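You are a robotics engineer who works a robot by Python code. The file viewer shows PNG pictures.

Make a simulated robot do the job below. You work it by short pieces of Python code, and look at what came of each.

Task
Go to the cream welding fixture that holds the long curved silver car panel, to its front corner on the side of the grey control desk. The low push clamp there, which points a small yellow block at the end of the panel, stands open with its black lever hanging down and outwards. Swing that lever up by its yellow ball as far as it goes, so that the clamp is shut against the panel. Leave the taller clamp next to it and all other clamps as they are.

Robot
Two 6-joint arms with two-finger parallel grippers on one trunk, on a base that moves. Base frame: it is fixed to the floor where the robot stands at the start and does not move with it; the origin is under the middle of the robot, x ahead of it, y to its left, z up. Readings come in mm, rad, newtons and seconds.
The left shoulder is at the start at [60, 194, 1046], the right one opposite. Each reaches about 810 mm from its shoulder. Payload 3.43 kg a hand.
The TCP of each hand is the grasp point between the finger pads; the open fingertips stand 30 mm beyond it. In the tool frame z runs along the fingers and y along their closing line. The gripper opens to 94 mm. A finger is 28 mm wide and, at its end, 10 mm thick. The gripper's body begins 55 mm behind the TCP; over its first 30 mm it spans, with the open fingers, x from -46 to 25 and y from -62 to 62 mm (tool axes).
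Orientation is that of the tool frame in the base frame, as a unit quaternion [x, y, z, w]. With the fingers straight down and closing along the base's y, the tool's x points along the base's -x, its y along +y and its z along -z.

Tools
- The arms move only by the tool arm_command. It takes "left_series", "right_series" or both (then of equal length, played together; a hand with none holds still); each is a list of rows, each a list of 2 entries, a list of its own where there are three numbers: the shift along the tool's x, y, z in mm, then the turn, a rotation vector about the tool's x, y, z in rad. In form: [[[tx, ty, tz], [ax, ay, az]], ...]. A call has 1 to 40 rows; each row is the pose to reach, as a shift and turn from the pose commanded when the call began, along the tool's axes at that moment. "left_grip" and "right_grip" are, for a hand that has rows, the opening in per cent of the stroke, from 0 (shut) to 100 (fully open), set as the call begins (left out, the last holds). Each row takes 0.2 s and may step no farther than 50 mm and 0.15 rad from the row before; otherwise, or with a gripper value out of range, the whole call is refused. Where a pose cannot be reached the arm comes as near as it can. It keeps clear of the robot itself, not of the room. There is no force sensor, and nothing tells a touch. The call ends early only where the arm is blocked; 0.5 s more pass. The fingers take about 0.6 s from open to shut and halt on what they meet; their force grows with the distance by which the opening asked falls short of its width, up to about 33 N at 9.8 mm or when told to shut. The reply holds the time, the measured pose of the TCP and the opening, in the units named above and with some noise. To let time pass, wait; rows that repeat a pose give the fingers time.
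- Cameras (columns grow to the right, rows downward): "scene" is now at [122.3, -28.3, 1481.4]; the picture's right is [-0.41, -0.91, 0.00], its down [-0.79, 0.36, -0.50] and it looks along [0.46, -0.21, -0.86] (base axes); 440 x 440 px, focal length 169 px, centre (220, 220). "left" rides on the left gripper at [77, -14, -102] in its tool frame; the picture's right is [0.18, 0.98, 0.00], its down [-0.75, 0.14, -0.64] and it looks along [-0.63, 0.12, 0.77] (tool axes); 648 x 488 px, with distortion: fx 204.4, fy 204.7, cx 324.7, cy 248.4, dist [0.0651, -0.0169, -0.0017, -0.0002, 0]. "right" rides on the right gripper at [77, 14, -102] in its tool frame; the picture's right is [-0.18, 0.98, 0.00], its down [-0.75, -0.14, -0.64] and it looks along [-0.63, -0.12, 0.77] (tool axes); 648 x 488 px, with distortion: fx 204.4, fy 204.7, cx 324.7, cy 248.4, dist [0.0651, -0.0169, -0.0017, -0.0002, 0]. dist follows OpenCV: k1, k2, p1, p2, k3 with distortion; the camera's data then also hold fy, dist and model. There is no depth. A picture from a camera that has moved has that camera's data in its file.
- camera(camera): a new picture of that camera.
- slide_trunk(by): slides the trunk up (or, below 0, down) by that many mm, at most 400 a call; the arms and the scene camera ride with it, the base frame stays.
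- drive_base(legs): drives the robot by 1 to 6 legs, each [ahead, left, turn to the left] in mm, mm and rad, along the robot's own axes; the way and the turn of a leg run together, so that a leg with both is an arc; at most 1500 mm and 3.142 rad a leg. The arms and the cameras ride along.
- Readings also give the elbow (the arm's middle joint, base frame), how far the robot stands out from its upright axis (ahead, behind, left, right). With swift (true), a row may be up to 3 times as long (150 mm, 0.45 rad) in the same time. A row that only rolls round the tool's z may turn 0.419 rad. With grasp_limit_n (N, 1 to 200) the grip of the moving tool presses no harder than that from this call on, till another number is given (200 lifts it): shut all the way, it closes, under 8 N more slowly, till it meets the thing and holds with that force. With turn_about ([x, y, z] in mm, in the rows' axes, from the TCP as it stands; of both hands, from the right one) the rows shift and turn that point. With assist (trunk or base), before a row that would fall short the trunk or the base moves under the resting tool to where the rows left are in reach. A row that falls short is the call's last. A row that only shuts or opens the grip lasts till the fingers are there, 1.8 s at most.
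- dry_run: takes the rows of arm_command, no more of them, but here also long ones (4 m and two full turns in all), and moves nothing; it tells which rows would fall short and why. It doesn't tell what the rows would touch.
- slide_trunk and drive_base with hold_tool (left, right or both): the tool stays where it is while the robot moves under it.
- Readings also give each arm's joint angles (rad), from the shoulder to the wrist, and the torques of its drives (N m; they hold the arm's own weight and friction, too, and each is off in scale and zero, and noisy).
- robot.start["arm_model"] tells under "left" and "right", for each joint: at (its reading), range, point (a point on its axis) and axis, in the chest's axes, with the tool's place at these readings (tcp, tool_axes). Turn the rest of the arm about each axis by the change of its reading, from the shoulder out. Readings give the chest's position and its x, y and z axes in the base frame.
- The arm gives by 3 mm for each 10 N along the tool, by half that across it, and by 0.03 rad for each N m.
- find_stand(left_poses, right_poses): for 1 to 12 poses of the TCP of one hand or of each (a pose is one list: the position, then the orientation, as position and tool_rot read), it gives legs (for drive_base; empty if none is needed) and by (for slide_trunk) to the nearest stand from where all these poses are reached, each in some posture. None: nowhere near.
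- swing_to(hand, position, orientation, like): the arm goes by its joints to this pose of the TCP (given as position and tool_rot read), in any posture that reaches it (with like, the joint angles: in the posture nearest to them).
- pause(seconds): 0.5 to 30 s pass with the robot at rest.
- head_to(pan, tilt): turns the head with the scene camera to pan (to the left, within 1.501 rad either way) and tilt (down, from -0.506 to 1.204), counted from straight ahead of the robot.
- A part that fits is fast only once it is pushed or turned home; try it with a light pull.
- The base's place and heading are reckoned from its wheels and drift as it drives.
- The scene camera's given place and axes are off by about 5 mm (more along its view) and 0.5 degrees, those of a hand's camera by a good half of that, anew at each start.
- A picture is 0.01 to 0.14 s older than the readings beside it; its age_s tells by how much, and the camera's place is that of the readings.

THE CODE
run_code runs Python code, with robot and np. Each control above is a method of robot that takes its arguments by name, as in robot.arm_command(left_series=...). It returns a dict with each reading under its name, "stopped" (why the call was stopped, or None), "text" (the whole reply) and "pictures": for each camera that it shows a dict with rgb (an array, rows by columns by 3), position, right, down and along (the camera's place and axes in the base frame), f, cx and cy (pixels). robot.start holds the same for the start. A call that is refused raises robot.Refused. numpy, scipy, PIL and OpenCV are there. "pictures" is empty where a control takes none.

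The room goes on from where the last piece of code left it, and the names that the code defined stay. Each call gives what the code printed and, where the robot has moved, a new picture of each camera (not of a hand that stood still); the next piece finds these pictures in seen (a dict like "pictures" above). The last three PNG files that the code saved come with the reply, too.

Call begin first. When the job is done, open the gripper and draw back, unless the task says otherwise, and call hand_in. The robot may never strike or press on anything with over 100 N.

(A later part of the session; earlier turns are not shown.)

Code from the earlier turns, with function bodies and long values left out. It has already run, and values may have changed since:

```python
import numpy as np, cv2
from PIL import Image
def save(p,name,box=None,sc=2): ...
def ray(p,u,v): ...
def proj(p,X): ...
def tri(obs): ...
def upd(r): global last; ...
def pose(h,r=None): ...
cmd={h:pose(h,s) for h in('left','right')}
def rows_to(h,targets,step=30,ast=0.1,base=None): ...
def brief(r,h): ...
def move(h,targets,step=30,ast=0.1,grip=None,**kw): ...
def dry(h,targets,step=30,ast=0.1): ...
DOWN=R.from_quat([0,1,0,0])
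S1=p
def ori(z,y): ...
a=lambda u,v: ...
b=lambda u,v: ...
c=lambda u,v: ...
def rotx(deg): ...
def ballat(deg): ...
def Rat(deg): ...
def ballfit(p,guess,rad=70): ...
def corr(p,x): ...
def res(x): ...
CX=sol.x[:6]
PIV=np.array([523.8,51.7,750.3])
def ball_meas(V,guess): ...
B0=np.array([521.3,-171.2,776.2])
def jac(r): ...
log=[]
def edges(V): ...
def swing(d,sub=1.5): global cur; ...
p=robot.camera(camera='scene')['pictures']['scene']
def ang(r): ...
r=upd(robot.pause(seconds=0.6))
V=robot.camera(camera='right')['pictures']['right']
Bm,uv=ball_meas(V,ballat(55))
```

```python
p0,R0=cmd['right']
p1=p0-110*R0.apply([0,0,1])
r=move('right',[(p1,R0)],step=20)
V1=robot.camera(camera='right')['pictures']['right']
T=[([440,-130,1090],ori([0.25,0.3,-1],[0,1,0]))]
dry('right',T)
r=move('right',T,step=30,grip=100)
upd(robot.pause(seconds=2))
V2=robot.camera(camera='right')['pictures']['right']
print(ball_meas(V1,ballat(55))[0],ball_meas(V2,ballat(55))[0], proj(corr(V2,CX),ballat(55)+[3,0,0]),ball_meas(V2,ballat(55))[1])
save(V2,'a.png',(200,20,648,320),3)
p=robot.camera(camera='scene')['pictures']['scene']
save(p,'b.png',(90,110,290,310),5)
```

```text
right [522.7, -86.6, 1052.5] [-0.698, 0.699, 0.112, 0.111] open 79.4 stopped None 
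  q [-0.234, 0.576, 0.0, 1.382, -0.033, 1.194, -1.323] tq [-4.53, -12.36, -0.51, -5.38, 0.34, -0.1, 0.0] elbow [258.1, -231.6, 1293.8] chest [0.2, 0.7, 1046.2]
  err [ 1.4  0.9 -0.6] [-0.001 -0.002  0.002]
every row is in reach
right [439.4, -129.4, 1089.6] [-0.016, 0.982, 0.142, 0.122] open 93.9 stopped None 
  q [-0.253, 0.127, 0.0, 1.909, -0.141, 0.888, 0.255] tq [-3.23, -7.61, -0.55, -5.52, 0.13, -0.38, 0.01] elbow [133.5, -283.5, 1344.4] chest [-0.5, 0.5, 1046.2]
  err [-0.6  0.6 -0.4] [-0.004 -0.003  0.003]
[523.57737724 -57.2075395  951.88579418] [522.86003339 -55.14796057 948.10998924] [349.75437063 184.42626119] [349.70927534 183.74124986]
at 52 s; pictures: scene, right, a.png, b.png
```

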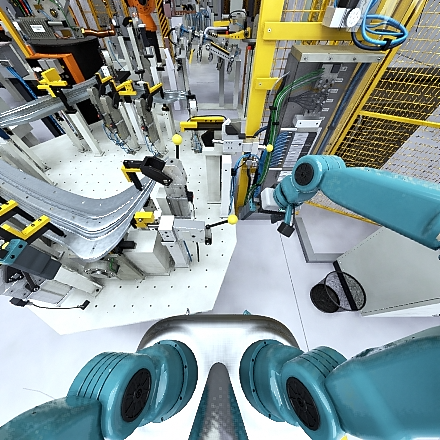

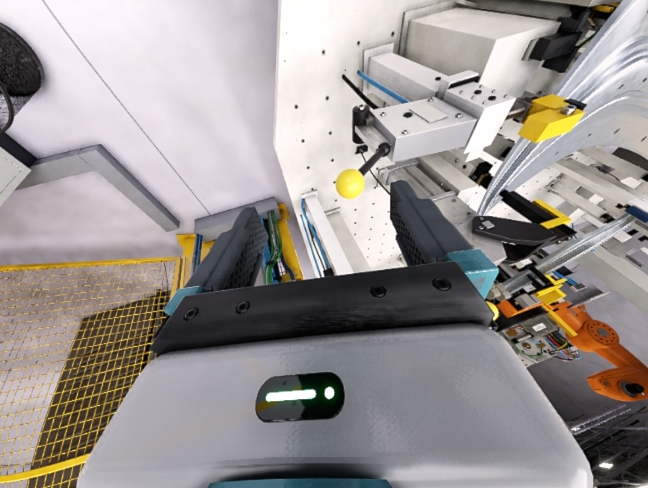

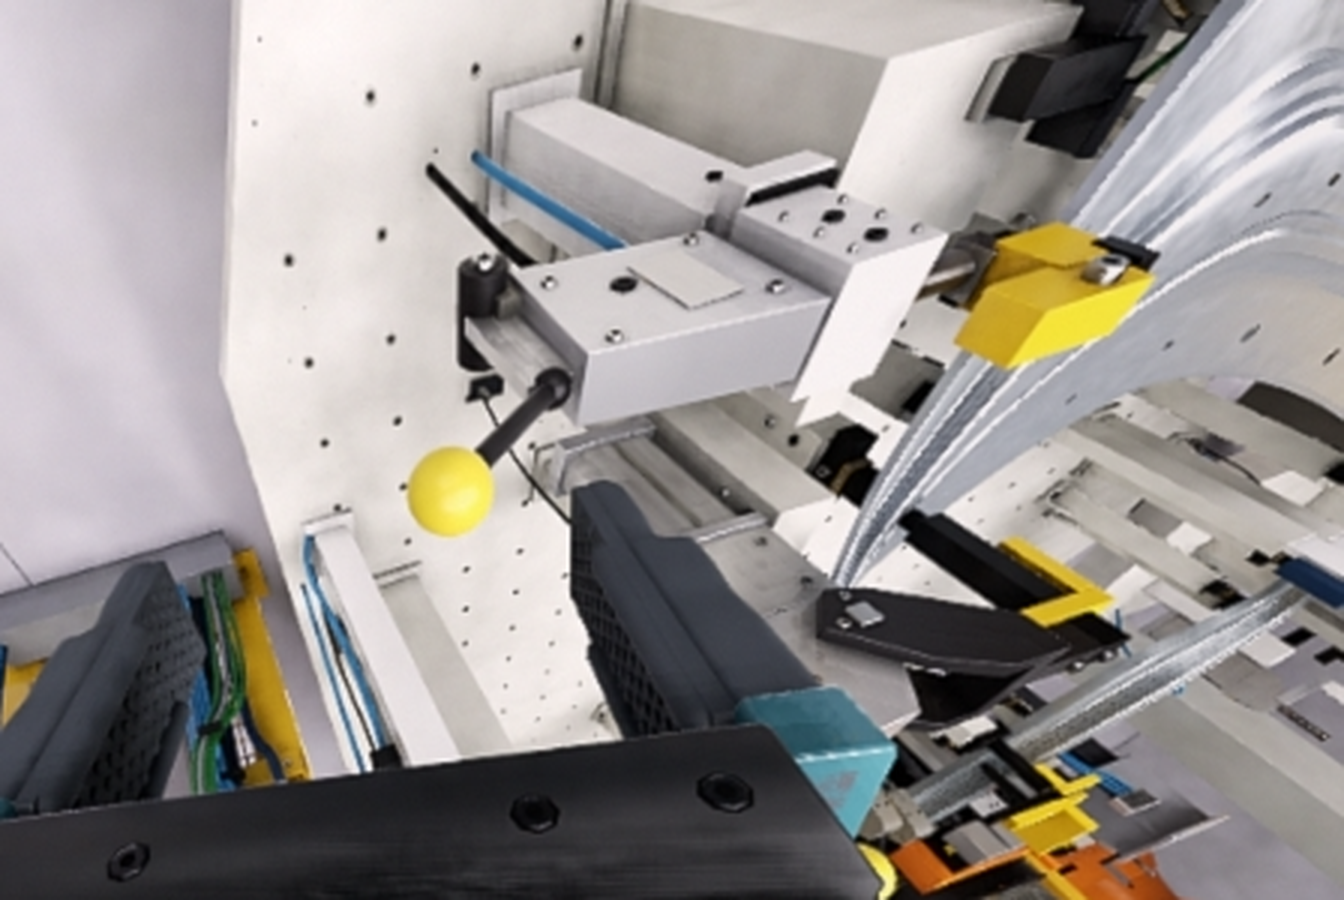

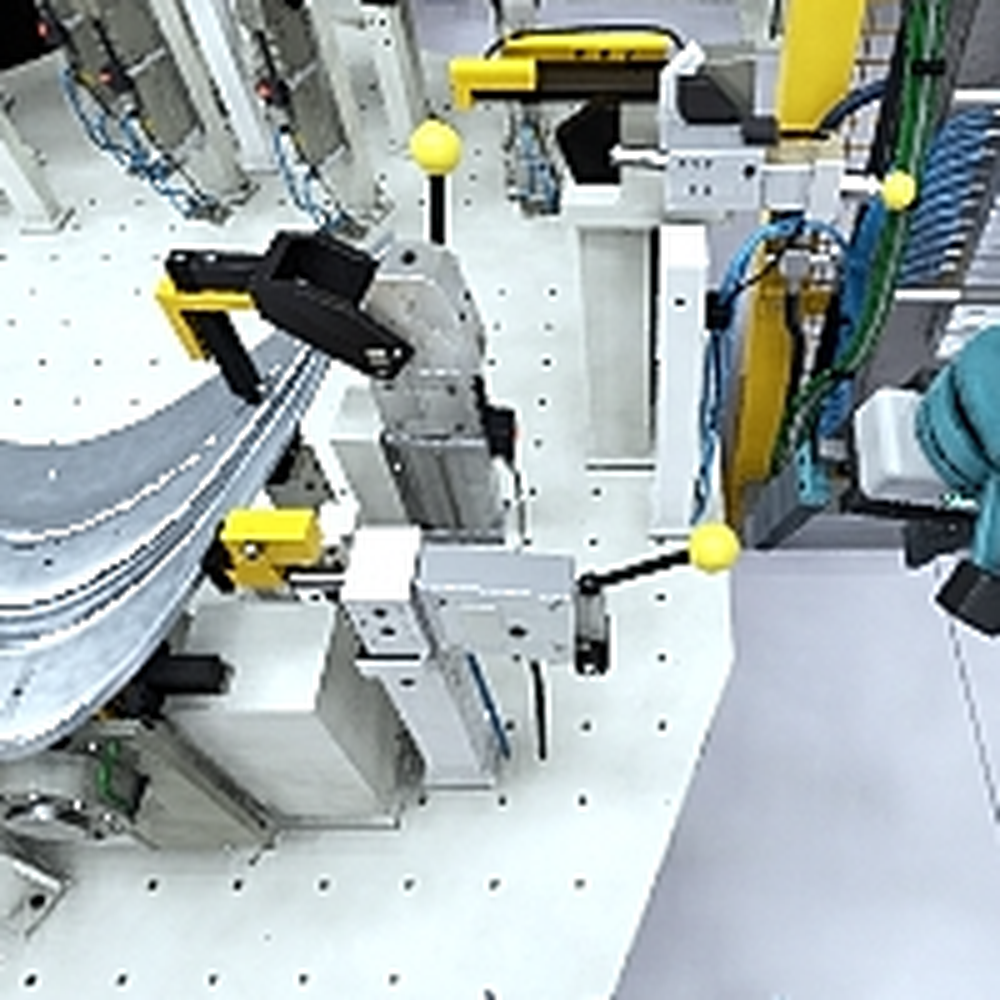

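```python
r=move('right',[([392,-229,1130],DOWN)],step=30)
upd(robot.pause(seconds=2))
V3=robot.camera(camera='right')['pictures']['right']
print(proj(corr(V3,CX),ballat(55)+[3,0,0]))
p=robot.camera(camera='scene')['pictures']['scene']
Image.fromarray(np.hstack([S1['rgb'][110:310,90:290],p['rgb'][110:310,90:290]])).resize((1600,800),Image.LANCZOS).save('a.png')
```

```text
right [391.8, -228.9, 1129.8] [0.001, 1.0, 0.002, 0.002] open 93.9 stopped None 
  q [-0.194, 0.066, 0.0, 1.742, -0.344, 1.41, 0.264] tq [-2.96, -6.43, -0.57, -5.23, -0.02, 0.07, 0.02] elbow [113.4, -290.1, 1345.4] chest [0.1, 0.8, 1046.2]
  err [-0.2  0.1 -0.2] [-0.004 -0.004  0.002]
[446.42619179 215.30199196]
at 55 s; pictures: scene, right, a.png
```

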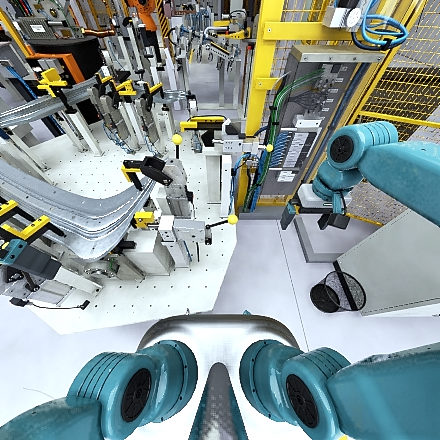

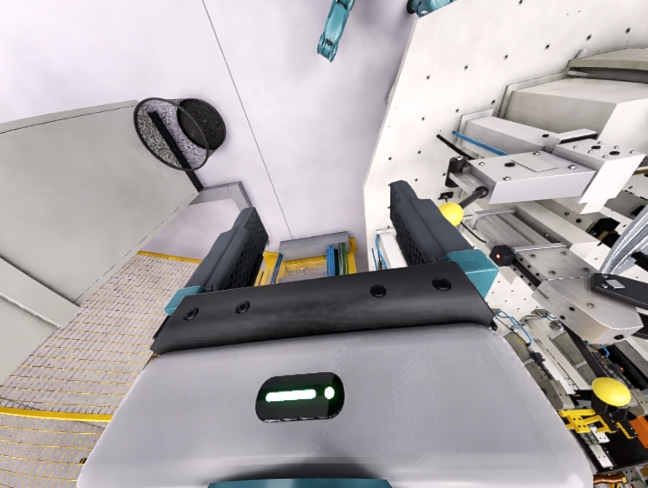

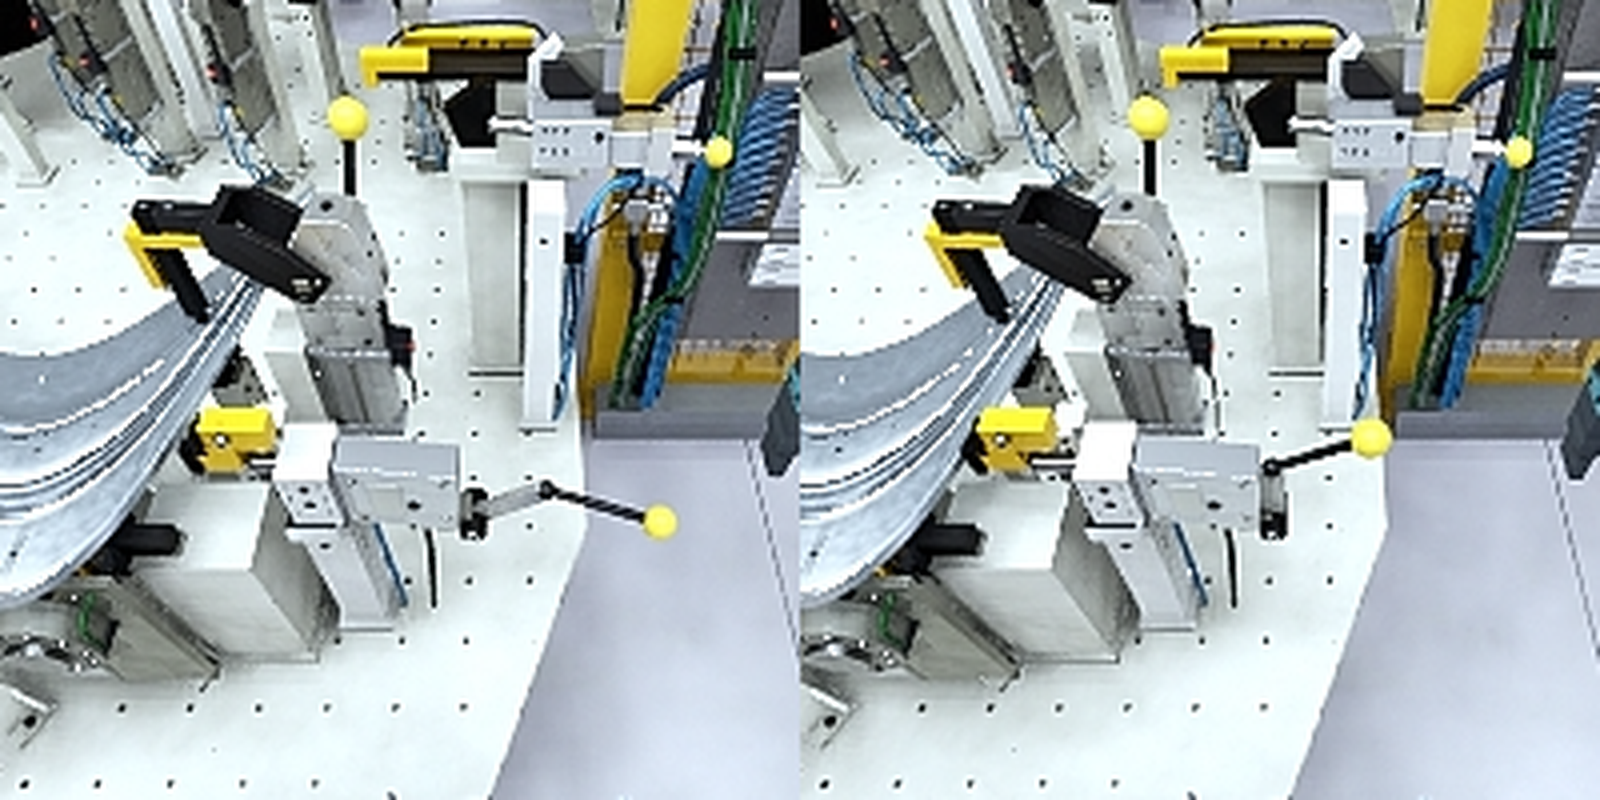

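Request:
hand_in()

```text
Handed in.
```

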